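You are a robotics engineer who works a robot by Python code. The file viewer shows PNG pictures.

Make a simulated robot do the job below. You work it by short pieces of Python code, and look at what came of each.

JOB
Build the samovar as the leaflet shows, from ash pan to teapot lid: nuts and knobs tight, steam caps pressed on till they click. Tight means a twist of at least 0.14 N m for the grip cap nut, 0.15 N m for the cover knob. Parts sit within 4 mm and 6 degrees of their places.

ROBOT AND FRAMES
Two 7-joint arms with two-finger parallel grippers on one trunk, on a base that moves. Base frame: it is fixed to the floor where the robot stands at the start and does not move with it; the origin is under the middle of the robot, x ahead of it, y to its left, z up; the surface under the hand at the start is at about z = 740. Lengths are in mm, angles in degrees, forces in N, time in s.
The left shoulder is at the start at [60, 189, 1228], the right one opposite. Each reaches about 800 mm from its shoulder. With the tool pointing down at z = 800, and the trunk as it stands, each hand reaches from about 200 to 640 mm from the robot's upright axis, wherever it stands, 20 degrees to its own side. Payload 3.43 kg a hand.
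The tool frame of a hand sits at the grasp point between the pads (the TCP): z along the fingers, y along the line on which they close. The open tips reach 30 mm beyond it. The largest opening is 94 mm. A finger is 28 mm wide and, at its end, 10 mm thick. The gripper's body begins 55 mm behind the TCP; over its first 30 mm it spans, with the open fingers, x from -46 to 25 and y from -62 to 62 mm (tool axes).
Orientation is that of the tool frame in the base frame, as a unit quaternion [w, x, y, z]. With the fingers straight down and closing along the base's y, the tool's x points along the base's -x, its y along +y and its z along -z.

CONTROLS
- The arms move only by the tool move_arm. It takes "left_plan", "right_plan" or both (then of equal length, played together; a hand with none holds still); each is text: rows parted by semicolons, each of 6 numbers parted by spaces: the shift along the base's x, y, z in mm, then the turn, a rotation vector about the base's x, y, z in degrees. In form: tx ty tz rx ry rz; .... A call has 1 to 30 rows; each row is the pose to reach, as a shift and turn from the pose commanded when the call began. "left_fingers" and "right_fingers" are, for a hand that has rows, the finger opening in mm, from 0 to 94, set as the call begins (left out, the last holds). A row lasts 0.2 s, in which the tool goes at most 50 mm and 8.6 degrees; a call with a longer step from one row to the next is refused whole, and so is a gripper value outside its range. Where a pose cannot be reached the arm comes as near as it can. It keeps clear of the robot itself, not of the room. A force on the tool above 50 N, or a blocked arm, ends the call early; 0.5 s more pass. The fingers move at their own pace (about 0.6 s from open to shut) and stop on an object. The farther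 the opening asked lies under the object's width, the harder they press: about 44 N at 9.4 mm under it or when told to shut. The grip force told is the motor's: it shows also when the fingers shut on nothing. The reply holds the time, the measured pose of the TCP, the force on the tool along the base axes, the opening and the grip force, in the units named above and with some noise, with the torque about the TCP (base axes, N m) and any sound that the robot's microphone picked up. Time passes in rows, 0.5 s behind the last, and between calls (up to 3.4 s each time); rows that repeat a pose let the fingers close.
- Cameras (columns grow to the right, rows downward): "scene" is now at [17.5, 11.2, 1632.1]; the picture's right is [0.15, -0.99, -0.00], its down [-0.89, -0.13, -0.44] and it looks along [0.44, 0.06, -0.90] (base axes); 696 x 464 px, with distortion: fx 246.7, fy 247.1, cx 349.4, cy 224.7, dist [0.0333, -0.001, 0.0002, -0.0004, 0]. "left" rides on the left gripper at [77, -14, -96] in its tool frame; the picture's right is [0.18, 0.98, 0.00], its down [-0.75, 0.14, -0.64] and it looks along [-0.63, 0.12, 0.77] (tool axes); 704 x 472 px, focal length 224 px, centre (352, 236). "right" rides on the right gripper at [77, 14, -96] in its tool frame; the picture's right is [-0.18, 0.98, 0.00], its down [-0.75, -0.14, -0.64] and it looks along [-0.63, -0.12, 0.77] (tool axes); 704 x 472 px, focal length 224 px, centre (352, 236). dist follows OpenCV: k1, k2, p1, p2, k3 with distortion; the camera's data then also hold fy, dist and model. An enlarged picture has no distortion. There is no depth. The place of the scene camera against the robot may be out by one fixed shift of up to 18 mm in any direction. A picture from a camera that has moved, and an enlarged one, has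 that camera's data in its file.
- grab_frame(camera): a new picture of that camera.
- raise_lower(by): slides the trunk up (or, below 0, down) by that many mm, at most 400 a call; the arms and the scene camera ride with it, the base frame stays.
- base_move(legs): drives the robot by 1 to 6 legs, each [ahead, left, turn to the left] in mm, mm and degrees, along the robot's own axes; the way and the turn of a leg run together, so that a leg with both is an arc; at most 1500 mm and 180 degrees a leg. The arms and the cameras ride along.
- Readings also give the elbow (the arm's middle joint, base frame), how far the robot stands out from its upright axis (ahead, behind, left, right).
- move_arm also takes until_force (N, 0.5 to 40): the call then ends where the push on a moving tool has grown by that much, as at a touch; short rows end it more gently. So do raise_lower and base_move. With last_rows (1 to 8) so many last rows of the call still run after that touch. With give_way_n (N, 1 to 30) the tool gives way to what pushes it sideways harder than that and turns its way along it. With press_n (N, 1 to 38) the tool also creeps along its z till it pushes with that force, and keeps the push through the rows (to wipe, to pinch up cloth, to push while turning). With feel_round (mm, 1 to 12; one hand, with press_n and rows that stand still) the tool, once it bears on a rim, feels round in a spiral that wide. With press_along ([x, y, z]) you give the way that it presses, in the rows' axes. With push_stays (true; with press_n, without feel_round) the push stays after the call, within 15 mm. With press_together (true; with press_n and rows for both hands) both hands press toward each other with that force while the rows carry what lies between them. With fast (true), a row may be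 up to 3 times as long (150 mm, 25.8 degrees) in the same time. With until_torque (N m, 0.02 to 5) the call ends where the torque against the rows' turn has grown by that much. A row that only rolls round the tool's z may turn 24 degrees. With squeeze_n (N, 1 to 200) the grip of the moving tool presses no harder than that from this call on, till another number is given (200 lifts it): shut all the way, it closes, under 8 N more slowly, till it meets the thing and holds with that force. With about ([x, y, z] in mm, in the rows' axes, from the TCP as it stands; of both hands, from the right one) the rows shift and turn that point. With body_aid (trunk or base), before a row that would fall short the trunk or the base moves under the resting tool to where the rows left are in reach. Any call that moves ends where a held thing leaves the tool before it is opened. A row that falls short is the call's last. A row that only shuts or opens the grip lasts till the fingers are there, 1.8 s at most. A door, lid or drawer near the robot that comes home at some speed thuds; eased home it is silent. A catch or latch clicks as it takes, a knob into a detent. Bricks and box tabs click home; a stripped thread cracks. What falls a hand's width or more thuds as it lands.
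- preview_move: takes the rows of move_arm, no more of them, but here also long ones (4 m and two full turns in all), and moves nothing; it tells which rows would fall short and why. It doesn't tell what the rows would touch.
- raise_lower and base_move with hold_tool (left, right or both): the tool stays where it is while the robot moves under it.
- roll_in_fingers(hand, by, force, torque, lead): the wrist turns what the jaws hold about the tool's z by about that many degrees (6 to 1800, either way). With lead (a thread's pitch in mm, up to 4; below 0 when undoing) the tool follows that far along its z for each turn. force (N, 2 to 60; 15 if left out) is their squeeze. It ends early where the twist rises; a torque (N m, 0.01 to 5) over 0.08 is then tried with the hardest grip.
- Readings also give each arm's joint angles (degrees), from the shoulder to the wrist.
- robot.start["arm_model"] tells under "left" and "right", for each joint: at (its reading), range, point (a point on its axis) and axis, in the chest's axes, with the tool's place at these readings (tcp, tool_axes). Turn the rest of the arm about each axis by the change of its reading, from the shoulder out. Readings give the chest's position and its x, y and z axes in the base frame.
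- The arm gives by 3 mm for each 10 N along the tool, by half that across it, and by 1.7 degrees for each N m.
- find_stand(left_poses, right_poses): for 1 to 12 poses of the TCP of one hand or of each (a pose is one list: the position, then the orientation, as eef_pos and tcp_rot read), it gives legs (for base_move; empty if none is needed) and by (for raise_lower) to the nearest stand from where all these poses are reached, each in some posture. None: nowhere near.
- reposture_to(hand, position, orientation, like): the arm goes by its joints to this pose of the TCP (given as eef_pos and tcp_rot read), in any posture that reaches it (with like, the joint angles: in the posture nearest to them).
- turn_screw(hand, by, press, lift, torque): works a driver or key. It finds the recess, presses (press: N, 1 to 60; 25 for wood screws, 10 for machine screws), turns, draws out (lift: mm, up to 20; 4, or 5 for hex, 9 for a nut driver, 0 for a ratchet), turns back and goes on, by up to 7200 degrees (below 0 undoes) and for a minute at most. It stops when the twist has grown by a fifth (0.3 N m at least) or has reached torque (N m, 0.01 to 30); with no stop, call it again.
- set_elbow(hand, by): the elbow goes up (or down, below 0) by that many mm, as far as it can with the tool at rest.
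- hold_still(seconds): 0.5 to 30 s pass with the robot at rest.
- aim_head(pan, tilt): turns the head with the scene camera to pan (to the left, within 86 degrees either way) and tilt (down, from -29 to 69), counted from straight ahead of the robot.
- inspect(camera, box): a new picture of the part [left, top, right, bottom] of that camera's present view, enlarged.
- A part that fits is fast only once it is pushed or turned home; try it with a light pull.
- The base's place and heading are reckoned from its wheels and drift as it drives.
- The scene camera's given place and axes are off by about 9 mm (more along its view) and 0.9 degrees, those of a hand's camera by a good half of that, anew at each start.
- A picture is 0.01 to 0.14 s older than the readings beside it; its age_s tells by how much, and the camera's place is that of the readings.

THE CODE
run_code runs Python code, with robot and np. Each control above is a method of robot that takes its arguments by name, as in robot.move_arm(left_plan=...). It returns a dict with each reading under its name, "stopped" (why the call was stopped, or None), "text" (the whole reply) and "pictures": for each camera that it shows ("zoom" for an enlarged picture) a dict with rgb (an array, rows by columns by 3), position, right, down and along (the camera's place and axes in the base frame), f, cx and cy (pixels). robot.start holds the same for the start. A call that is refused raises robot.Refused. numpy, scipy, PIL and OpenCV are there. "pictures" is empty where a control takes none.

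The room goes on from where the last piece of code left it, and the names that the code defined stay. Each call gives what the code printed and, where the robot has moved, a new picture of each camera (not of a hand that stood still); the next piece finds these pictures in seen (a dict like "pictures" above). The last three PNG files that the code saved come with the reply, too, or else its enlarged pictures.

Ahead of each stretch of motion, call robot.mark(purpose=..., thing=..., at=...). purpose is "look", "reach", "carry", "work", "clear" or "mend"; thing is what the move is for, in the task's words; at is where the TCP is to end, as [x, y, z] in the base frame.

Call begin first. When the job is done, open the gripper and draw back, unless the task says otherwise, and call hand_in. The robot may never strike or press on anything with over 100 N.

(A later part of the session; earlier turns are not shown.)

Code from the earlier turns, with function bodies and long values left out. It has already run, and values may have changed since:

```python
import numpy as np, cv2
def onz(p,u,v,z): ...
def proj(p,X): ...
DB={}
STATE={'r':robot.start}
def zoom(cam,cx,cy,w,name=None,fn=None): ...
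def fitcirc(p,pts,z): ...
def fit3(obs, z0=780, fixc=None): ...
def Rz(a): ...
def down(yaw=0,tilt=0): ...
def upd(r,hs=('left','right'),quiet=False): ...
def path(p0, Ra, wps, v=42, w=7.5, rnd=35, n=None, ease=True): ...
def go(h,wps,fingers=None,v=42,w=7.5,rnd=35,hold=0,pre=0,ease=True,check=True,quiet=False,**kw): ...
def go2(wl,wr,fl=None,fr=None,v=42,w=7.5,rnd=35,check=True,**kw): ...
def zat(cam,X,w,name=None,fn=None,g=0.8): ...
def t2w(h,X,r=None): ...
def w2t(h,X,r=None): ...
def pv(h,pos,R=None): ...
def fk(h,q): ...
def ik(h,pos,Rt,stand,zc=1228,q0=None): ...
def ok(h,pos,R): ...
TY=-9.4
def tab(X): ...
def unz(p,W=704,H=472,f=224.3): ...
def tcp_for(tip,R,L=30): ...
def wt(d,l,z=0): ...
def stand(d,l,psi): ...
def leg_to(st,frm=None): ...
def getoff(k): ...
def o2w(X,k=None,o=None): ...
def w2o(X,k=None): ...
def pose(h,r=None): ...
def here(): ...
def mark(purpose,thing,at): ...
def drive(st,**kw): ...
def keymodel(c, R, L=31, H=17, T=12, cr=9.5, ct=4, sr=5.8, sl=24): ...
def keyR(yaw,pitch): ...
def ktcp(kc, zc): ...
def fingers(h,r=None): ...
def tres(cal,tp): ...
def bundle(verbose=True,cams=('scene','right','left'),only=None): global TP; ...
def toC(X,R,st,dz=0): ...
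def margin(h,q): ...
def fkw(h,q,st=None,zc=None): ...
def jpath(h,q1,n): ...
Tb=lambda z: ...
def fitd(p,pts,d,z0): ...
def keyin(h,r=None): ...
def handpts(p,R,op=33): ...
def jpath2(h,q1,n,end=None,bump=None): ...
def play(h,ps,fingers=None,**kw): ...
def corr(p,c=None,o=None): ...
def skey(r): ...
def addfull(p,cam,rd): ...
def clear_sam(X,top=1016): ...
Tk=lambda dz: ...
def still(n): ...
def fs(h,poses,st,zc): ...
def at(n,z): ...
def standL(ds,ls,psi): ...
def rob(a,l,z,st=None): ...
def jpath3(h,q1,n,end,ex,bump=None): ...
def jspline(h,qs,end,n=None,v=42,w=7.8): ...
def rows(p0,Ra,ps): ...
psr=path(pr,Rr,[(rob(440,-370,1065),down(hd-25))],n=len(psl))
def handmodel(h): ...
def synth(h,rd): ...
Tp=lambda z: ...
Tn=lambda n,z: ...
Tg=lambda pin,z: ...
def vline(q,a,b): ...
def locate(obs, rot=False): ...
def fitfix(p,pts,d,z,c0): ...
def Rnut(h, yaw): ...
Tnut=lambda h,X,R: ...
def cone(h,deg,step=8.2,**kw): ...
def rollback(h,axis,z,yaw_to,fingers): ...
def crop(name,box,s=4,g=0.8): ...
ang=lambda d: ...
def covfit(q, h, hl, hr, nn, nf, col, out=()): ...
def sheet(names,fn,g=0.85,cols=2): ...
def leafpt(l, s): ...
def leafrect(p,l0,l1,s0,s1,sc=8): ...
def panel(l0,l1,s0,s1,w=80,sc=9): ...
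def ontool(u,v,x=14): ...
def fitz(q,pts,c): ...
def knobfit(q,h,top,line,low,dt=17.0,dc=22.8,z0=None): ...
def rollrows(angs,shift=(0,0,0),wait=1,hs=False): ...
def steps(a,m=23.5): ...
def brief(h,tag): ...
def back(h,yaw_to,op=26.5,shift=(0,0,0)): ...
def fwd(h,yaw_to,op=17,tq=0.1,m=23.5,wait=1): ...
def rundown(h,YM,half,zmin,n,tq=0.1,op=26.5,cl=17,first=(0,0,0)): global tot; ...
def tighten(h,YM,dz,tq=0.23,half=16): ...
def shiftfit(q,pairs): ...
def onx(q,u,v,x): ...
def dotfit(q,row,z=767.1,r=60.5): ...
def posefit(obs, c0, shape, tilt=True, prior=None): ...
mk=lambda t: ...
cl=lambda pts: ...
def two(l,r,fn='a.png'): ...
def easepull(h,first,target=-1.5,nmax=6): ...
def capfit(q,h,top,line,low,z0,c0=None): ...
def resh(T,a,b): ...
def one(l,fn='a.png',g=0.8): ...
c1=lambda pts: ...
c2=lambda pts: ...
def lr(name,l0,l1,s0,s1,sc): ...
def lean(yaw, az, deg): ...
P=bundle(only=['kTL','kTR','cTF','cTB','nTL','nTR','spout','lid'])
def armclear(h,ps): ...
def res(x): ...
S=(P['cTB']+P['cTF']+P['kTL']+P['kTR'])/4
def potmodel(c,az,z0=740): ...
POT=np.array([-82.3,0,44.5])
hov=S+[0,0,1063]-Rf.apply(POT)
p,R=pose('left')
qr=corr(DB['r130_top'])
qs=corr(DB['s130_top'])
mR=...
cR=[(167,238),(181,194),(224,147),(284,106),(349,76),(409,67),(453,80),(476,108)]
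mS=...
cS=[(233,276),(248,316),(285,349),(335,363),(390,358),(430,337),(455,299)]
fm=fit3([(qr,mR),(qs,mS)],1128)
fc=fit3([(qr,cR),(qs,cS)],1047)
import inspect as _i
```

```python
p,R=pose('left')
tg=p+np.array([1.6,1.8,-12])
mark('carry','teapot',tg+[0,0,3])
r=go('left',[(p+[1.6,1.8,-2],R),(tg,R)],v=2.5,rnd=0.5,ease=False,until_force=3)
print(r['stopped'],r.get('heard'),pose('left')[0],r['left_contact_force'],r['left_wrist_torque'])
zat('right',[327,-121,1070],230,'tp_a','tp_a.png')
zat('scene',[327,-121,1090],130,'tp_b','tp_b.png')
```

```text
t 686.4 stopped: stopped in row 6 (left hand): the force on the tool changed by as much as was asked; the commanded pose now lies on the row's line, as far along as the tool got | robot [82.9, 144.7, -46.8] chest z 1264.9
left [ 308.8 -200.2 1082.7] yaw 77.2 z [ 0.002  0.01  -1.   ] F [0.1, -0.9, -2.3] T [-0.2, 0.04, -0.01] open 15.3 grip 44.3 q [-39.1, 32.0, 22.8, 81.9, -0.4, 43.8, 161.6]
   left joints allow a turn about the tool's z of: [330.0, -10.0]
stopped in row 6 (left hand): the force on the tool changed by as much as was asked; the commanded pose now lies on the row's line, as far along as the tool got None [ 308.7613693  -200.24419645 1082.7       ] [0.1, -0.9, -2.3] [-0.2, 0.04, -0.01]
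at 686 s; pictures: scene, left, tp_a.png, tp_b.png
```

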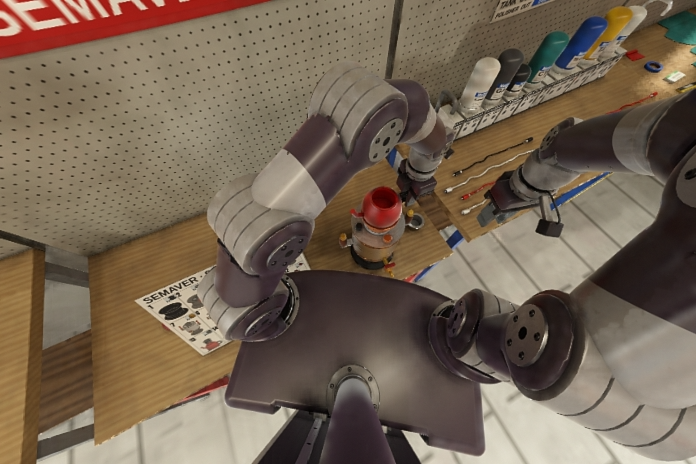

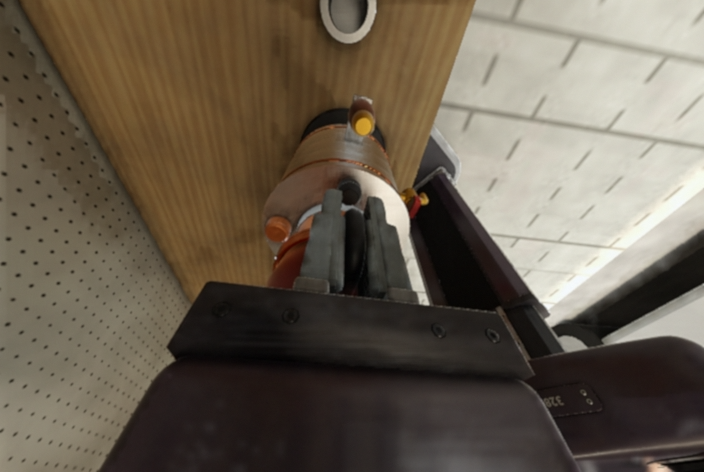

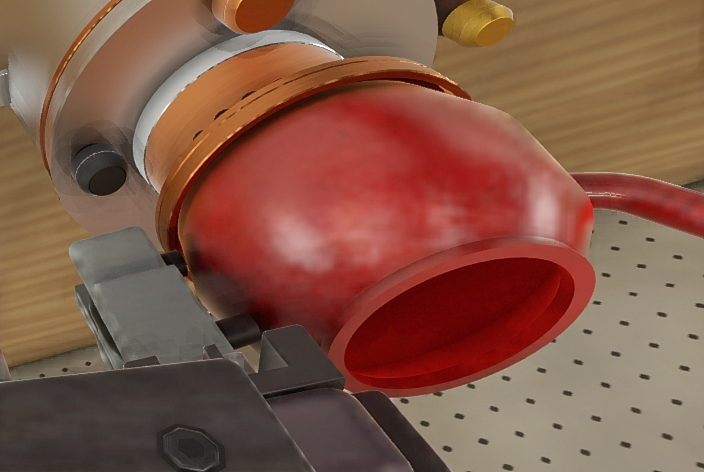

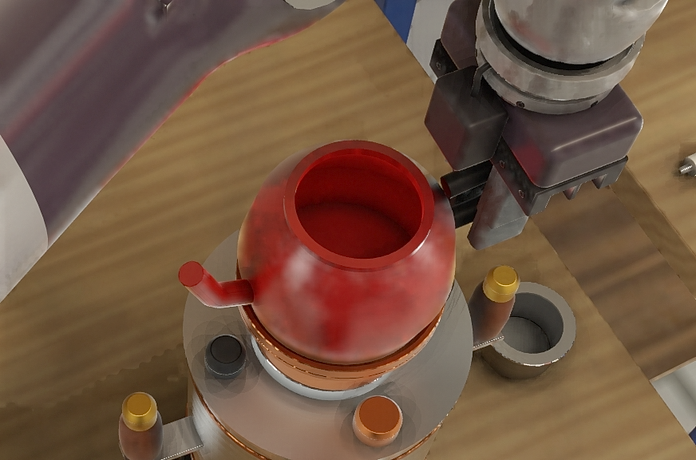

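```python
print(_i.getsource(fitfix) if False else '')
print({k:np.round(v,1) for k,v in P.items()} if len(P)<80 else list(P)[-30:])
r=robot.hold_still(seconds=0.5) if False else None
zat('right',[327,-121,1118],110,'tp_c','tp_c.png')
zat('scene',[327,-121,1118],45,'tp_d','tp_d.png')
zat('right',[327,-121,1047],130,'tp_e','tp_e.png')
```

```text
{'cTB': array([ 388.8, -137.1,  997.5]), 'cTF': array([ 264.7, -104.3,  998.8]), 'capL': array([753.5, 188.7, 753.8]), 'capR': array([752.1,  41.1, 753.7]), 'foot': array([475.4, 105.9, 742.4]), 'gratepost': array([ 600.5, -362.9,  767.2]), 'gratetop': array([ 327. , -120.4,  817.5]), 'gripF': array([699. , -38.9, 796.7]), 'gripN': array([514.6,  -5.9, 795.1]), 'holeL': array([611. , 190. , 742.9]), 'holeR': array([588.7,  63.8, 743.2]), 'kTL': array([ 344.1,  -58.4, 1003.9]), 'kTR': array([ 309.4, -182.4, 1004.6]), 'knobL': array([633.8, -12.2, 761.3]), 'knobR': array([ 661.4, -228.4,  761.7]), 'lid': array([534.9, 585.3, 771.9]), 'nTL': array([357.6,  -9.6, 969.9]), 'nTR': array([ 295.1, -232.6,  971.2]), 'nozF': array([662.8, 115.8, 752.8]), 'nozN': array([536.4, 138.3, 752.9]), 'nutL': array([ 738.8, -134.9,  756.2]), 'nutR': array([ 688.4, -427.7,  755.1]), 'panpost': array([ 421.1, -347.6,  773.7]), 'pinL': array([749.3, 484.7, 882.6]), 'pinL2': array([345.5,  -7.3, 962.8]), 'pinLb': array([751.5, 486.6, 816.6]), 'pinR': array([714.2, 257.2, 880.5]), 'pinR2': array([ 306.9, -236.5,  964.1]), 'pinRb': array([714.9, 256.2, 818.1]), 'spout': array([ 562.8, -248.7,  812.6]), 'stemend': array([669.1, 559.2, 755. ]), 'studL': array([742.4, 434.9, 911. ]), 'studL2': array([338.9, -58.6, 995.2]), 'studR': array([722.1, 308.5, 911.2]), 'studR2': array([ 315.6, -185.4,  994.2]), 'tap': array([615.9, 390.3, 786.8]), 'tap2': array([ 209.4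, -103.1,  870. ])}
at 686 s; pictures: tp_c.png, tp_d.png, tp_e.png
```

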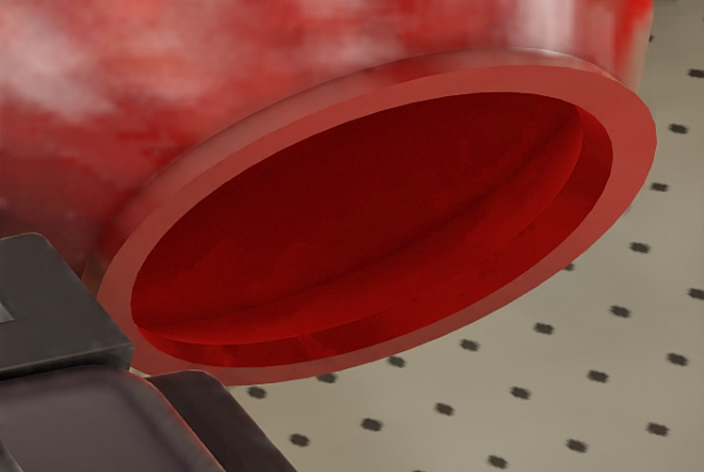

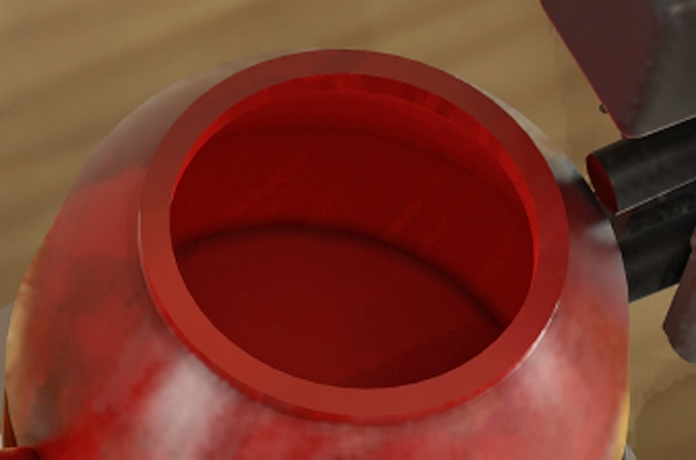

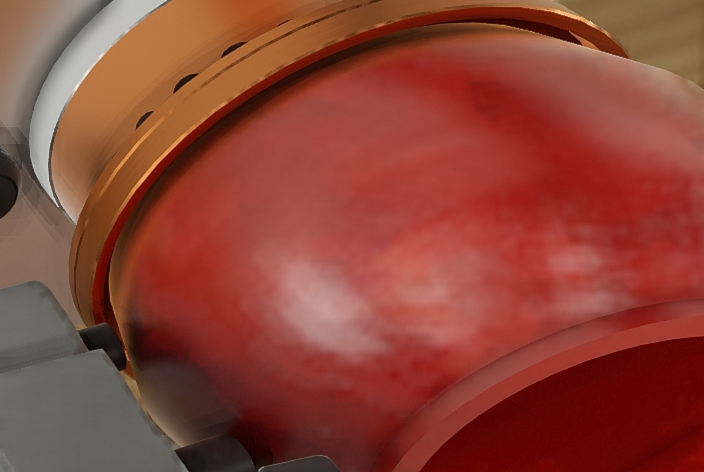

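```python
mi_r=[(131,305),(150,254),(208,198),(290,146),(400,105),(500,92),(570,104),(611,150),(590,208),(520,270),(420,324),(320,356),(230,367),(160,352)]
mi_s=[(170,220),(185,155),(235,103),(345,74),(440,95),(505,152),(538,240),(520,310),(465,365),(370,388),(280,370),(205,310)]
print('r fix',fitfix(DB['tp_c'],mi_r,61.5,1119,[327,-121]))
print('s fix',fitfix(DB['tp_d'],mi_s,61.5,1119,[327,-121]))
print('fit3',fit3([(DB['tp_c'],mi_r),(DB['tp_d'],mi_s)],1119))
ci=[(92,290),(100,250),(135,192),(200,127),(280,72),(360,34),(440,13),(500,8),(560,18),(595,42)]
print('crown',fitfix(DB['tp_e'],ci,106,1047.5,[327,-121]), fitcirc(DB['tp_e'],ci,1047.5))
for z in (1117,1119,1121): print(z,fitcirc(DB['tp_c'],mi_r,z),fitcirc(DB['tp_d'],mi_s,z))
print(t2w('left',POT))
```

```text
r fix (array([ 323.1, -127.4]), array([1.2, 1.4, 1. , 1.3, 1.1, 0.7, 0.7, 1.4, 1.8, 1.3, 1. , 0.8, 1.2,
       1.3]))
s fix (array([ 317.2, -146.3]), array([0.7, 1.1, 1.1, 0.7, 1. , 0.3, 0.6, 0.9, 1.3, 0.8, 0.7, 0.2]))
fit3 (array([ 310. , -136.8, 1128.3,   61.5]), 6.02)
crown (array([ 316.2, -128.7]), array([ 1.4,  1.2, -0. , -1. , -1. , -0.4,  0. ,  0.6,  1.1,  0.8])) (array([ 319.4, -128.5]), np.float64(111.1), np.float64(0.65))
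1117 (array([ 326.7, -126.2]), np.float64(64.6), np.float64(0.63)) (array([ 318. , -147.3]), np.float64(63.3), np.float64(0.61))
1119 (array([ 323.2, -127.4]), np.float64(63.8), np.float64(0.62)) (array([ 317.2, -146.3]), np.float64(63.0), np.float64(0.61))
1121 (array([ 319.7, -128.6]), np.float64(63.0), np.float64(0.61)) (array([ 316.4, -145.2]), np.float64(62.8), np.float64(0.61))
[ 327.04088652 -119.54795302 1039.02488642]
at 686 s; pictures: none, as the robot has not moved
```

```python
ST=np.array([307.4,-325.1,780.])
print(tab(ST), tab(P['nTR']), tab(P['lid']), here())
for yw in (-20,20,50,65,80.6):
    R=down(yw)
    X=handpts(ST+[0,0,24],R,85)
    print(yw,'clear',clear_sam(X,1120),'min l low',min(tab(x)[1] for x in X if x[2]<860))
    print('   grasp',pv('right',ST+[0,0,24],R))
    print('   top',pv('right',np.array([326.8,-120.6,1200]),R))
```

```text
[ 356.4 -270.5  780. ] [ 329.1 -181.3  971.2] [432.2 664.9 771.9] (np.float64(85.41307548613982), np.float64(148.3838283142848), np.float64(-44.857070736122125))
-20 clear (0, 378) min l low -341.9
   grasp every row is in reach
   top right hand would fall short: row 1 (row 1: the arm would meet the other arm; short by 136.0 mm and 3.0 degrees; no clear posture reaches the last pose from here; it does with the base 100.0 mm ahead and 0.0 to the left and the trunk moved by 150.0; with body_aid the robot looks for a place from which the rows are in reach)
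20 clear (6, 367) min l low -338.6
   grasp right hand would fall short: row 1 (row 1: the arm would meet the other arm; short by 21.0 mm and 2.0 degrees; another posture of the arm reaches the last pose; with body_aid the robot looks for a place from which the rows are in reach)
   top right hand would fall short: row 1 (row 1: the arm would meet the other arm; short by 132.0 mm and 23.0 degrees; no clear posture reaches the last pose from here; it does with the base 100.0 mm ahead and 0.0 to the left and the trunk moved by 150.0; with body_aid the robot looks for a place from which the rows are in reach)
50 clear (0, 373) min l low -324.6
   grasp right hand would fall short: row 1 (row 1: the arm would meet the other arm; short by 21.0 mm and 4.0 degrees; the last pose is in reach with the trunk moved by -50.0 mm; with body_aid the robot looks for a place from which the rows are in reach)
   top right hand would fall short: row 1 (row 1: the arm would meet the other arm; short by 130.0 mm and 40.0 degrees; no clear posture reaches the last pose from here; it does with the base 100.0 mm ahead and 0.0 to the left and the trunk moved by 150.0; with body_aid the robot looks for a place from which the rows are in reach)
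65 clear (14, 384) min l low -311.8
   grasp every row is in reach
   top right hand would fall short: row 1 (row 1: the arm would meet the other arm; short by 129.0 mm and 46.0 degrees; no clear posture reaches the last pose from here; it does with the base 100.0 mm ahead and 0.0 to the left and the trunk moved by 150.0; with body_aid the robot looks for a place from which the rows are in reach)
80.6 clear (24, 396) min l low -295.5
   grasp right hand would fall short: row 1 (row 1: the arm would meet the other arm; short by 20.0 mm and 5.0 degrees; the last pose is in reach with the trunk moved by 100.0 mm; with body_aid the robot looks for a place from which the rows are in reach)
   top right hand would fall short: row 1 (row 1: the arm would meet the other arm; short by 128.0 mm and 53.0 degrees; no clear posture reaches the last pose from here; it does with the base 100.0 mm ahead and 0.0 to the left and the trunk moved by 150.0; with body_aid the robot looks for a place from which the rows are in reach)
at 686 s; pictures: scene
```

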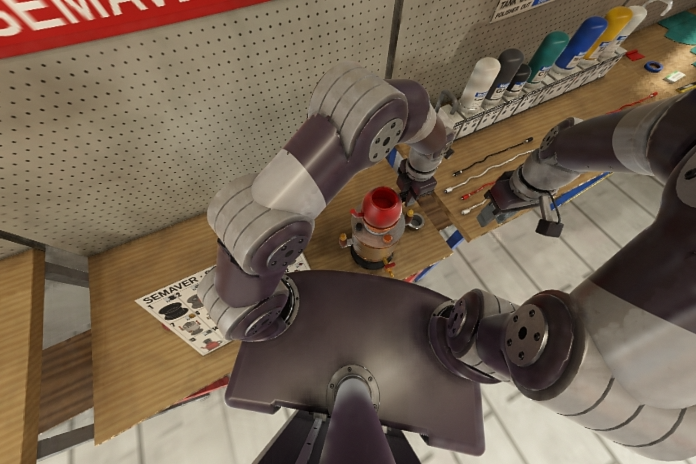

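```python
st=here()
print(robot.start['arm_model']['right']['joints'] if 'joints' in robot.start['arm_model']['right'] else robot.start['arm_model']['right'])
for zc in (1265,1290,1310):
  for yw in (72,80.6,90):
    print(zc,yw,ik('right',ST+[0,0,24],down(yw),st,zc),ik('right',np.array([326.8,-120.6,1205]),down(yw),st,zc))
RL=lean(TY-90,TY+90,15)
for zc in (1265,1290,1310):
    print(zc,ik('left',tcp_for(P['lid']+[0,0,-12],RL),RL,st,zc))
for yw in (72,80.6,85,90,100):
    X=handpts(ST+[0,0,24],down(yw),85); print(yw,clear_sam(X,1120))
```

```text
{'at': [27.18, 18.46, 16.4, 109.1, 0.01, 36.02, -27.19], 'range': [[-129.0, 129.0], [-18.0, 155.0], [-26.0, 95.0], [2.0, 147.0], [-164.0, 164.0], [-115.0, 55.0], [-172.0, 172.0]], 'point': [[58.2, -189.0, -99.5], [58.1, -189.0, 0.5], [102.5, -212.0, 151.1], [208.4, -266.4, 261.8], [278.7, -302.5, 212.3], [375.2, -351.9, 63.7], [375.4, -351.9, -6.3]], 'axis': [[0.0016, 0.0001, -1.0], [0.4568, 0.8896, 0.0008], [0.4568, 0.8896, 0.0008], [0.4568, 0.8896, 0.0008], [0.5248, -0.2687, -0.8077], [0.4569, 0.8895, 0.001], [0.0021, 0.0, -1.0]], 'slides': [False, False, False, False, False, False, False], 'tcp': [375.7, -351.9, -141.3], 'tool_axes': [[-1.0, 0.0, -0.0021], [0.0, 1.0, 0.0], [0.0021, 0.0, -1.0]]}
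1265 72 (array([  -1.,   76.,   20.,   64.,   -0.,   20., -116.]), 0.0) (array([-29.,   5.,  20., 103.,   0.,  51., -88.]), 0.0)
1265 80.6 (array([  -1.,   76.,   20.,   64.,   -0.,   20., -124.]), 0.0) (array([-29.,   5.,  20., 103.,   0.,  51., -96.]), 0.0)
1265 90 (array([  -1.,   76.,   20.,   64.,   -0.,   20., -134.]), 0.0) (array([ -29.,    5.,   20.,  103.,    0.,   51., -106.]), 0.0)
1290 72 (array([  -1.,   81.,   20.,   58.,   -0.,   21., -116.]), 0.0) (array([-29.,   8.,  20., 106.,   0.,  46., -88.]), 0.0)
1290 80.6 (array([  -1.,   81.,   20.,   58.,   -0.,   21., -124.]), 0.0) (array([-29.,   8.,  20., 106.,   0.,  46., -96.]), 0.0)
1290 90 (array([  -1.,   81.,   20.,   58.,   -0.,   21., -134.]), 0.0) (array([ -29.,    8.,   20.,  106.,    0.,   46., -106.]), 0.0)
1310 72 (array([  -1.,   85.,   20.,   53.,   -0.,   21., -116.]), 0.0) (array([-29.,  10.,  20., 107.,   0.,  42., -88.]), 0.0)
1310 80.6 (array([  -1.,   85.,   20.,   53.,   -0.,   21., -124.]), 0.0) (array([-29.,  10.,  20., 107.,   0.,  42., -96.]), 0.0)
1310 90 (array([  -1.,   85.,   20.,   53.,   -0.,   21., -134.]), 0.0) (array([ -29.,   10.,   20.,  107.,    0.,   42., -106.]), 0.0)
1265 (array([ 100.,   92.,   19.,   30.,    8.,   53., -160.]), 0.0)
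1290 (array([ 100.,  103.,    4.,   33.,    8.,   53., -160.]), 0.0)
1310 (array([ 100.,  115.,  -12.,   37.,    8.,   53., -160.]), 3.3)
72 (23, 391)
80.6 (24, 396)
85 (23, 391)
90 (23, 387)
100 (24, 380)
at 686 s; pictures: none, as the robot has not moved
```

```python
p,R=pose('left')
tg=p+np.array([-1,-4,95])
mark('clear','teapot',tg)
r=go('left',[(p+[0,0,40],R),(tg,R)],fingers=38,pre=2,v=30,rnd=10)
print(r['stopped'],r.get('heard'))
zat('right',[327,-121,1070],230,'tp_a','tp_a.png')
zat('scene',[327,-121,1090],130,'tp_b','tp_b.png')
```

```text
t 688.5 stopped: None | robot [82.9, 144.7, -46.8] chest z 1265.0
left [ 306.8 -203.7 1175.7] yaw 77.2 z [ 0.004  0.011 -1.   ] F [0.8, -0.7, -0.4] T [-0.02, 0.04, 0.04] open 38.5 grip 0.2 q [-39.3, 31.5, 5.0, 87.9, -0.3, 56.1, 161.8]
   left joints allow a turn about the tool's z of: [330.0, -10.0]
None None
at 688 s; pictures: scene, left, tp_a.png, tp_b.png
```

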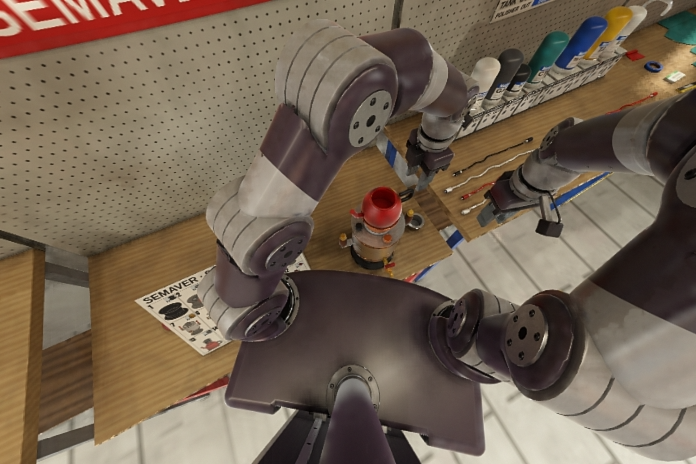

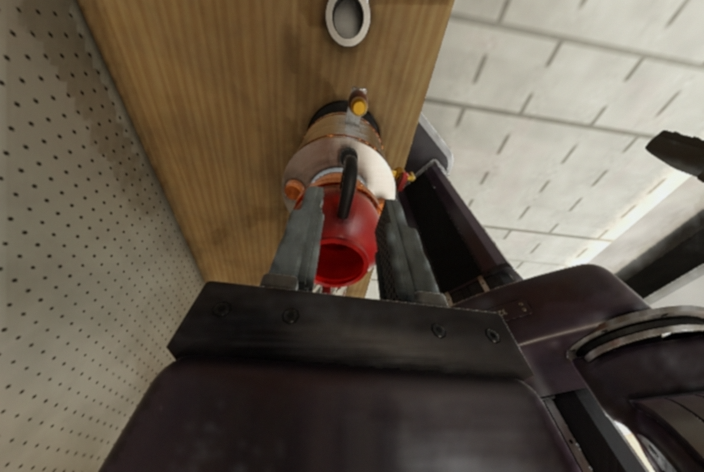

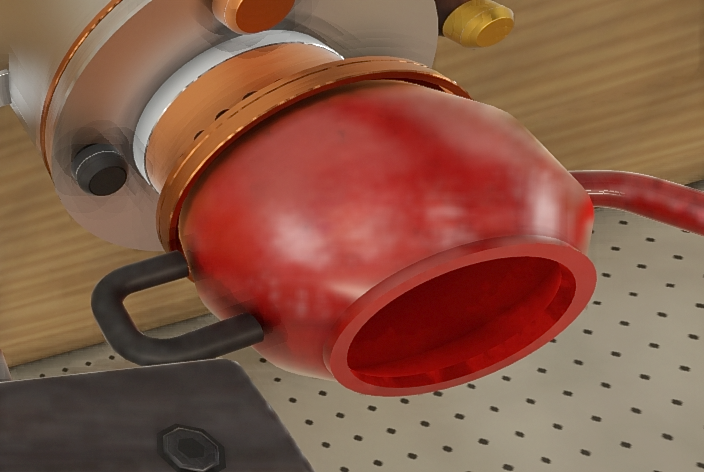

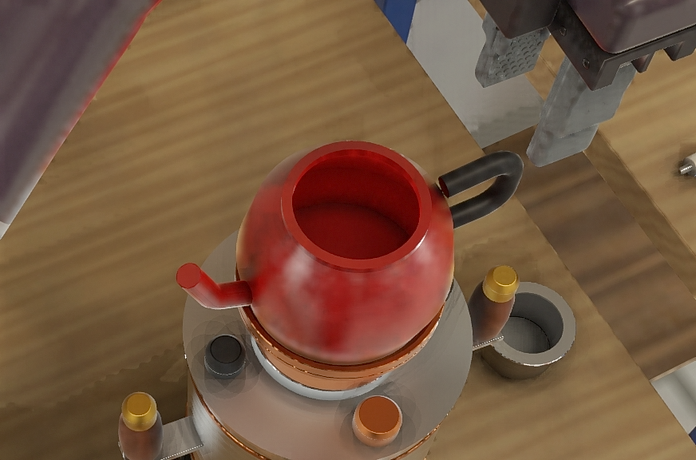

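```python
zat('left',[307,-325,770],80,'st_l','st_l.png')
zat('left',[327,-121,1119],110,'tp_l','tp_l.png')
zat('scene',[307,-325,770],40,'st_s','st_s.png')
pl,Rl=pose('left'); pr,Rr=pose('right')
RL=lean(TY-90,TY+90,15)
wl=[(np.array([400,-20,1178.]),down(40)),(wt(480,250,1165),down(-15)),(wt(445,520,1135),lean(-65,TY+90,6)),(wt(435,700,1090),lean(-95,TY+90,14))]
psl=path(pl,Rl,wl,v=44,w=8); print(len(psl))
print(armclear('left',psl))
print([clear_sam(handpts(p,R,38),1120) for p,R in psl[::2]])
```

```text
24
[(-38, 290, 280), (-34, 297, 280), (-30, 295, 280), (-25, 295, 268), (-19, 300, 235), (-13, 303, 206), (-7, 311, 183), (-1, 319, 218), (6, 330, 223), (13, 344, 237), (20, 362, 230), (28, 379, 244), (36, 379, 243), (46, 379, 242), (56, 379, 222), (65, 379, 218), (73, 379, 216), (80, 380, 216), (86, 380, 217), (91, 380, 191), (95, 380, 186), (98, 380, 187), (100, 380, 181), (100, 380, 181)]
[(26, 297), (27, 235), (30, 160), (75, 94), (129, 74), (185, 131), (243, 125), (311, 114), (380, 105), (461, 59), (538, 47), (607, 70)]
at 688 s; pictures: st_l.png, tp_l.png, st_s.png
```

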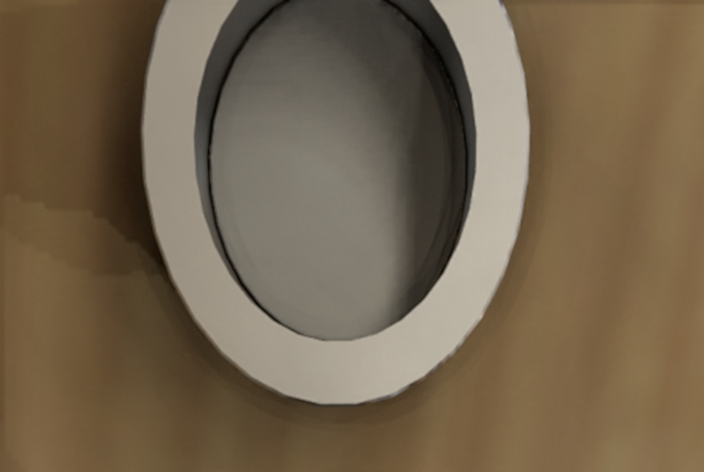

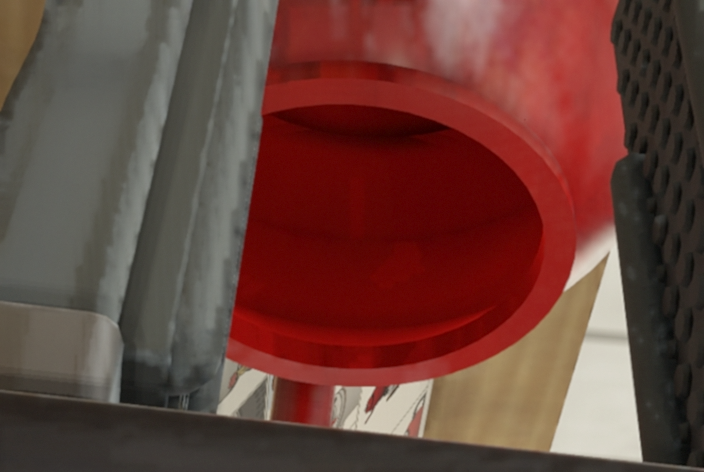

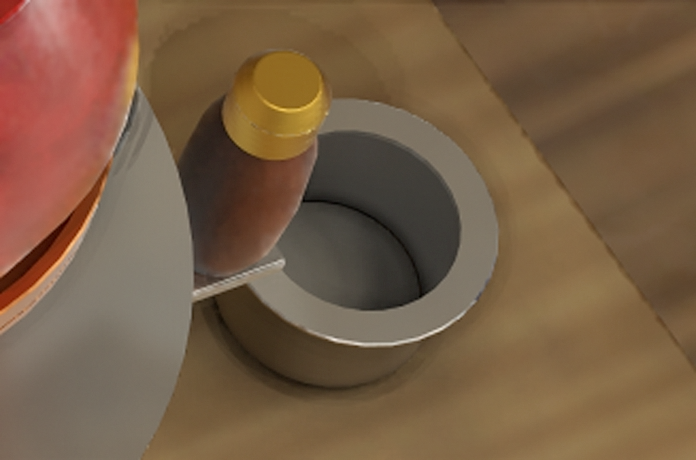

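```python
fo=[(143,150),(150,60),(175,275),(240,372),(335,405),(420,380),(490,295),(529,150),(521,55)]
print(fitcirc(DB['st_l'],fo,780))
hov=tcp_for(P['lid']-70*RL[:,2],RL)
wl=[(np.array([400,-20,1178.]),down(40)),(wt(480,250,1165),down(-15)),(wt(445,520,1135),lean(-65,TY+90,6)),(wt(435,705,1085),lean(-95,TY+90,14)),(hov,RL)]
psl=path(pl,Rl,wl,v=46,w=8); print(len(psl),tab(hov))
print([clear_sam(handpts(p,R,38),1120) for p,R in psl[::2]])
RS=down(76)
wr=[(np.array([250,-345,1110.]),down(35)),(np.array([303,-335,980.]),down(72)),(ST+[0,0,85],RS)]
psr=path(pr,Rr,wr,v=40,w=7.5); print(len(psr))
print([clear_sam(handpts(p,R,86),1120)[0] for p,R in psr])
print([ (round(min(x[2] for x in handpts(p,R,86) if tab(x)[1]<-365)) if any(tab(x)[1]<-365 for x in handpts(p,R,86)) else None) for p,R in psr])
nw=len(psl)-len(psr)
psr2=[(pr,Rr)]*nw+list(psr)
import types
print(rows(pl,Rl,psl)[:200])
```

```text
(array([ 292.4, -325.6]), np.float64(69.6), np.float64(0.53))
Traceback (most recent call last):
  File "code278", line 3, in <module>
    hov=tcp_for(P['lid']-70*RL[:,2],RL)
                            ~~^^^^^
TypeError: Single rotation is not subscriptable.
at 688 s; pictures: none, as the robot has not moved
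```

```python
print(DB['st_l']['position'], seen['left']['position'] if 'left' in seen else None, t2w('left',np.array([77,-14,-96.])))
try: print(corr(DB['st_l'])['position'])
except Exception as e: print(e)
print(DB['tp_c']['position'], t2w('right',np.array([77,14,-96.])))
import dis
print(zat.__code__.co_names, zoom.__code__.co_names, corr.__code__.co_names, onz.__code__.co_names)
print(proj(DB['st_l'],ST))
```

```text
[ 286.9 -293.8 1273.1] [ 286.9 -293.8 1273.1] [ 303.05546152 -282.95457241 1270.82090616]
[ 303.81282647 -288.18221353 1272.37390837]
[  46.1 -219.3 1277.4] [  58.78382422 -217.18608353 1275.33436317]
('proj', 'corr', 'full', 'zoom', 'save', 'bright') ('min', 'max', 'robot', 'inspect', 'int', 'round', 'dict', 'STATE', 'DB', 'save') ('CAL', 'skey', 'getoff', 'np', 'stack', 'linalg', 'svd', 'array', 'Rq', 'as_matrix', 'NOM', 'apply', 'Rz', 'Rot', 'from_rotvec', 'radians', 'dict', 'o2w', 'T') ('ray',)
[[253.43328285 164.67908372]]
at 688 s; pictures: none, as the robot has not moved
```

```python
print('strainer',fitcirc(corr(DB['st_l']),fo,780))
c,d_,e=corr(DB['tp_c']),corr(DB['tp_d']),corr(DB['tp_e'])
print('mouth',fit3([(c,mi_r),(d_,mi_s)],1119), 'crown',fitcirc(e,ci,1047.5))
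ml=[(264,114),(330,104),(400,110),(470,135),(520,175),(542,228),(530,280),(490,330),(430,361),(360,369),(290,361),(232,335)]
for z in (1117,1119,1121): print(z,fitcirc(c,mi_r,z),fitcirc(d_,mi_s,z),fitcirc(corr(DB['tp_l']),ml,z))
zl=RL.as_matrix()[:,2]
hov=tcp_for(P['lid']-70*zl,RL)
wl=[(np.array([400,-20,1178.]),down(40)),(wt(480,250,1165),down(-15)),(wt(445,520,1135),lean(-65,TY+90,6)),(wt(435,705,1085),lean(-95,TY+90,14)),(hov,RL)]
psl=path(pl,Rl,wl,v=46,w=8); print(len(psl),tab(hov))
print([clear_sam(handpts(p,R,38),1120) for p,R in psl[::2]])
RS=down(76)
wr=[(np.array([250,-345,1110.]),down(35)),(np.array([303,-335,980.]),down(72)),(ST+[0,0,85],RS)]
psr=path(pr,Rr,wr,v=40,w=7.5); print(len(psr))
print([clear_sam(handpts(p,R,86),1120)[0] for p,R in psr])
print([ (round(min(x[2] for x in handpts(p,R,86) if tab(x)[1]<-365)) if any(tab(x)[1]<-365 for x in handpts(p,R,86)) else None) for p,R in psr])
print(rows(pl,Rl,psl)[:200])
```

```text
strainer (array([ 309.3, -321.3]), np.float64(69.5), np.float64(0.53))
mouth (array([ 324.9, -121.2, 1120.2,   61.7]), 0.92) crown (array([ 325.2, -121.6]), np.float64(109.3), np.float64(0.73))
1117 (array([ 330.6, -119.6]), np.float64(62.9), np.float64(0.46)) (array([ 325.8, -122.4]), np.float64(62.2), np.float64(0.58)) (array([ 328.2, -116.3]), np.float64(62.6), np.float64(0.89))
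1119 (array([ 327.2, -120.8]), np.float64(62.1), np.float64(0.45)) (array([ 325. , -121.4]), np.float64(62.0), np.float64(0.58)) (array([ 327.9, -118.5]), np.float64(61.7), np.float64(0.88))
1121 (array([ 323.8, -122.1]), np.float64(61.3), np.float64(0.44)) (array([ 324.2, -120.4]), np.float64(61.8), np.float64(0.58)) (array([ 327.6, -120.8]), np.float64(60.9), np.float64(0.87))
29 [432.2 690.7 868.5]
[(26, 297), (27, 235), (30, 160), (74, 95), (128, 75), (183, 132), (240, 126), (307, 113), (374, 105), (455, 59), (534, 46), (611, 71), (607, 67), (594, 53), (592, 51)]
18
[111, 106, 102, 100, 100, 99, 95, 91, 86, 82, 80, 76, 67, 66, 45, 29, 27, 26]
[None, None, None, None, None, None, 1200, 1188, 1173, 1154, 1129, 1104, 1078, 1048, 1016, 978, 951, 940]
10.37 18.82 0.24 -0.05 0.05 -3.88; 31.10 56.47 0.72 -0.16 0.14 -11.65; 51.84 94.11 1.20 -0.27 0.23 -19.42; 72.58 131.76 1.68 -0.38 0.32 -27.19; 91.76 166.18 1.94 -0.49 0.41 -34.96; 110.42 197.05 1.01
at 688 s; pictures: none, as the robot has not moved
```

```python
ST=np.array([308.3,-323.5,780.])
wr[-1]=(ST+[0,0,85],RS)
psr=path(pr,Rr,wr,v=40,w=7.5)
psr2=[(pr,Rr)]*(len(psl)-len(psr))+list(psr)
a,b=rows(pl,Rl,psl),rows(pr,Rr,psr2)
pvw=robot.preview_move(left_plan=a,right_plan=b); print(pvw['text'][:400])
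assert 'every row is in reach' in pvw['text']
mark('reach','strainer',wr[-1][0])
r=robot.move_arm(left_plan=a,right_plan=b,left_fingers=36,right_fingers=86); upd(r)
print(r.get('heard'))
zat('right',ST,130,'st_r','st_r.png')
zat('left',P['lid']+[0,0,-12],150,'lid_l','lid_l.png')
```

```text
left hand would fall short: row 22, 23, 24, 25 (row 22: joint 6 at its end (1 is at the shoulder); short by 10.0 mm and 2.0 degrees; another posture of the arm reaches the last pose; with body_aid the robot looks for a place from which the rows are in reach)
Traceback (most recent call last):
  File "code281", line 7, in <module>
    assert 'every row is in reach' in pvw['text']
           ^^^^^^^^^^^^^^^^^^^^^^^^^^^^^^^^^^^^^^
AssertionError
at 688 s; pictures: scene
```

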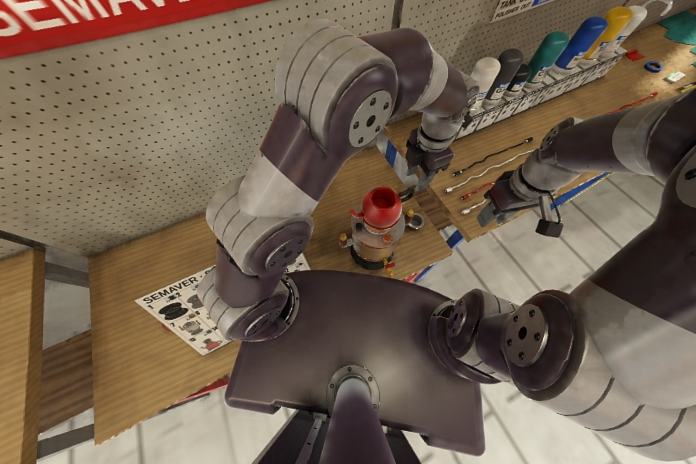

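```python
wl=[(np.array([400,-20,1178.]),down(40)),(wt(480,250,1165),down(-15)),(wt(445,520,1135),down(-65)),(wt(435,695,1085),lean(-95,TY+90,2)),(hov,RL)]
psl=path(pl,Rl,wl,v=46,w=8); print(len(psl))
print([clear_sam(handpts(p,R,38),1120)[1] for p,R in psl[16:]])
psr2=[(pr,Rr)]*(len(psl)-len(psr))+list(psr)
a,b=rows(pl,Rl,psl),rows(pr,Rr,psr2)
pvw=robot.preview_move(left_plan=a,right_plan=b); print(pvw['text'][:400])
assert 'every row is in reach' in pvw['text']
mark('reach','strainer',wr[-1][0])
r=robot.move_arm(left_plan=a,right_plan=b,left_fingers=36,right_fingers=86); upd(r)
print(r.get('heard'))
zat('right',ST,130,'st_r','st_r.png')
zat('left',P['lid']+[0,0,-12],150,'lid_l','lid_l.png')
```

```text
28
[56, 59, 58, 45, 43, 64, 70, 65, 49, 48, 50, 51]
every row is in reach
t 695.2 stopped: None | robot [82.9, 144.7, -46.8] chest z 1266.5
left [538.7 608.7 871.1] yaw -99.2 z [-0.04  -0.252 -0.967] F [-0.5, 0.8, 0.6] T [0.01, -0.02, -0.02] open 36.5 grip 0.1 q [100.8, 79.6, 9.4, 53.7, 8.1, 51.0, -161.0]
right [ 310.3 -320.1  865.1] yaw 75.9 z [-0.002 -0.001 -1.   ] F [0.7, 0.0, -1.3] T [0.02, -0.03, 0.04] open 86.0 grip 0.2 q [-1.7, 60.6, 31.1, 65.5, -0.1, 22.8, -119.1]
   left joints allow a turn about the tool's z of: [10.0, -330.0] | right joints allow a turn about the tool's z of: [290.0, -50.0]
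None
at 695 s; pictures: scene, right, left, st_r.png, lid_l.png
```

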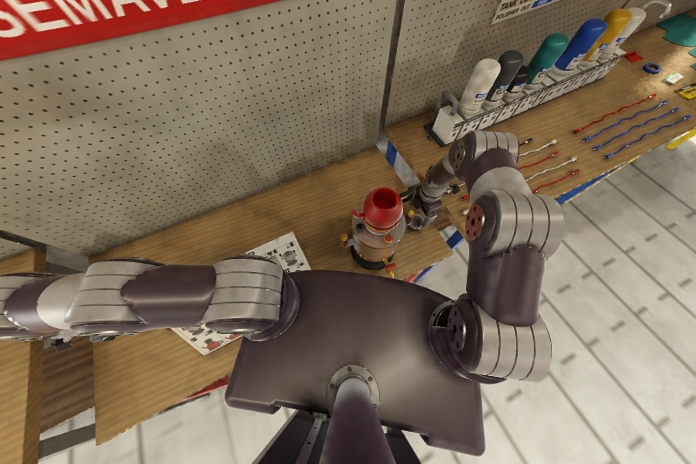

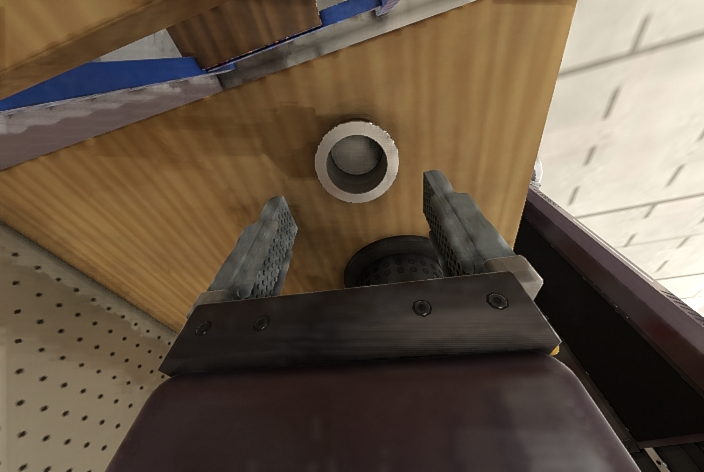

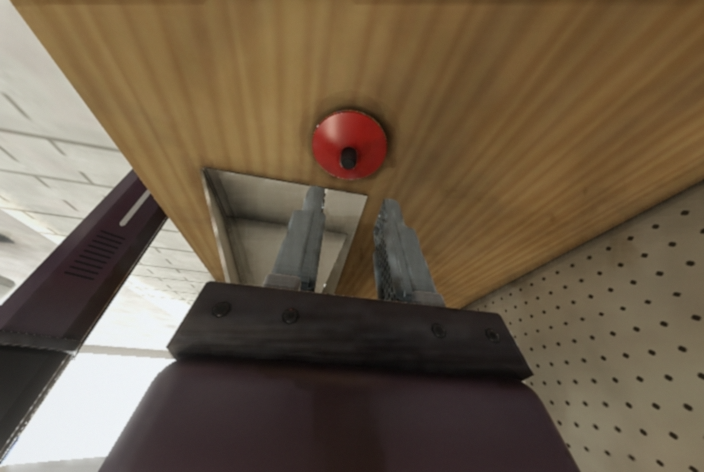

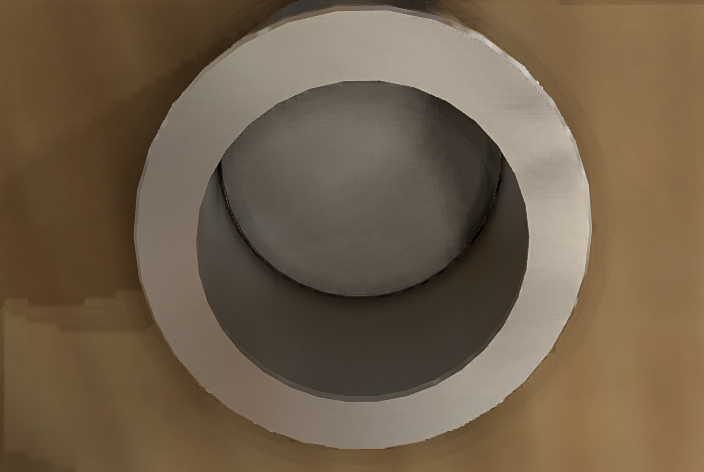

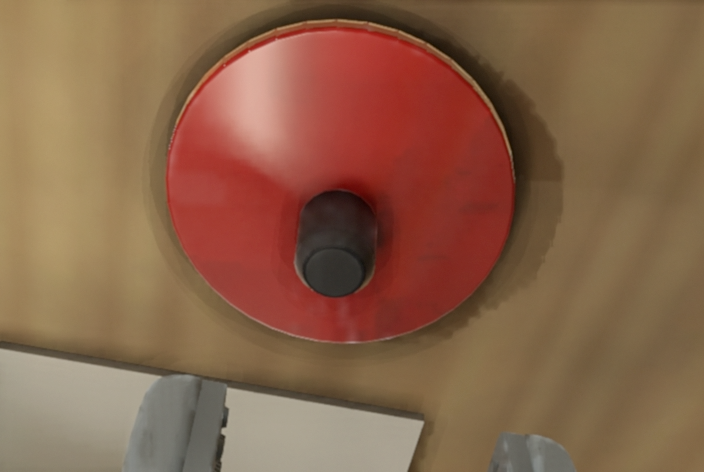

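```python
fr=[(137,232),(148,160),(176,102),(230,48),(300,17),(370,10),(440,21),(510,62),(565,130),(591,220),(578,300),(535,372),(470,424),(370,449),(290,438),(208,390),(155,315)]
fi=[(197,240),(218,165),(275,105),(360,81),(440,97),(502,152),(529,235),(510,315),(450,378),(365,402),(280,383),(218,322)]
a_=corr(DB['st_r']); b_=corr(DB['st_l']); s_=corr(DB['st_s'])
fs=[(330,98),(400,108),(460,147),(490,195),(497,240),(480,290),(440,325),(385,342),(330,339),(285,320),(250,290)]
print('3',fit3([(a_,fr),(b_,fo),(s_,fs)],780))
print('2',fit3([(a_,fr),(b_,fo)],780))
for z in (778,780,782): print(z,fitcirc(a_,fr,z),fitcirc(a_,fi,z))
fb=[(220,168),(235,225),(280,273),(360,297),(440,272),(485,225),(501,165)]
for z in (741,743,745): print('bottom',z,fitcirc(a_,fb,z))
L=corr(DB['lid_l'])
lo=[(167,180),(180,120),(225,62),(290,33),(345,28),(420,46),(480,98),(513,175),(500,245),(455,305),(400,334),(345,343),(270,328),(205,275),(175,225)]
for z in (750,753,756): print('lid',z,fitcirc(L,lo,z))
for z in (770,772,775,778): print('knob',z,onz(L,333,272,z), np.linalg.norm(onz(L,304,272,z)-onz(L,363,272,z)), np.linalg.norm(onz(L,296,250,z-4)-onz(L,378,250,z-4)))
print([ (z,onz(L,338,190,z)) for z in (755,758,761)])
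```

```text
3 (array([ 307.2, -321.3,  782.7,   69.9]), 3.37)
2 (array([ 308.3, -320.7,  781.7,   69.1]), 1.45)
778 (array([ 308.2, -319.1]), np.float64(70.6), np.float64(0.41)) (array([ 308.3, -319. ]), np.float64(51.9), np.float64(0.16))
780 (array([ 307.9, -319.8]), np.float64(69.8), np.float64(0.41)) (array([ 307.9, -319.8]), np.float64(51.4), np.float64(0.16))
782 (array([ 307.6, -320.6]), np.float64(69.1), np.float64(0.4)) (array([ 307.6, -320.5]), np.float64(50.8), np.float64(0.16))
bottom 741 (array([ 307.8, -320.2]), np.float64(50.7), np.float64(0.3))
bottom 743 (array([ 307.5, -320.8]), np.float64(50.3), np.float64(0.3))
bottom 745 (array([ 307.2, -321.5]), np.float64(49.8), np.float64(0.29))
lid 750 (array([531.4, 585.6]), np.float64(71.5), np.float64(0.61))
lid 753 (array([531.6, 587.6]), np.float64(70.4), np.float64(0.6))
lid 756 (array([531.7, 589.5]), np.float64(69.3), np.float64(0.6))
knob 770 [531.23122464 584.02946989 770.        ] 11.704492083191587 16.30329165717967
knob 772 [531.32612305 585.51859805 772.        ] 11.570408478966447 16.12070865261243
knob 775 [531.46847066 587.7522903  775.        ] 11.369283072628802 15.846834145761555
knob 778 [531.61081827 589.98598254 778.        ] 11.168157666291162 15.572959638910687
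[(755, array([531.30013314, 592.35456235, 755.        ])), (758, array([531.43012778, 594.27978786, 758.        ])), (761, array([531.56012241, 596.20501337, 761.        ]))]
at 695 s; pictures: none, as the robot has not moved
```

```python
ST=np.array([307.6,-320.6,782.]); LID=np.array([531.4,587.0,774.])
pl,Rl=pose('left'); pr,Rr=pose('right')
tipL=LID+[0,0,-6]+6*zl
gl=tcp_for(tipL,RL); gr=ST+[0,0,23.5]
print(gl,gr)
mark('reach','strainer',gr)
r=go2([(gl-25*zl,RL),(gl,RL)],[(gr+[0,0,25],RS),(gr,RS)],v=18,rnd=8)
print(r.get('heard'))
zat('right',ST,190,'st_r','st_r.png')
zat('left',LID+[0,0,-12],170,'lid_l','lid_l.png')
print(w2t('right',ST), w2t('left',LID))
```

```text
[532.41452487 593.12824796 791.18221983] [ 307.6 -320.6  805.5]
t 697.0 stopped: None | robot [82.9, 144.7, -46.8] chest z 1266.5
left [530.8 594.2 790.1] yaw -99.3 z [-0.044 -0.256 -0.966] F [0.2, 0.2, -0.2] T [0.03, 0.03, 0.0] open 36.5 grip 0.1 q [100.5, 94.5, 7.4, 42.6, 8.3, 49.6, -161.0]
right [ 305.5 -322.8  807.5] yaw 75.9 z [-0.004 -0.001 -1.   ] F [0.5, -0.4, 0.4] T [0.01, 0.0, 0.03] open 86.0 grip 0.0 q [-1.2, 72.3, 29.2, 57.1, -0.1, 21.5, -119.5]
   left joints allow a turn about the tool's z of: [10.0, -330.0] | right joints allow a turn about the tool's z of: [290.0, -50.0]
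None
[-2.71535936 -1.58341096 25.48851205] [-2.62075726  1.85128504 17.37054198]
at 697 s; pictures: scene, right, left, st_r.png, lid_l.png
```

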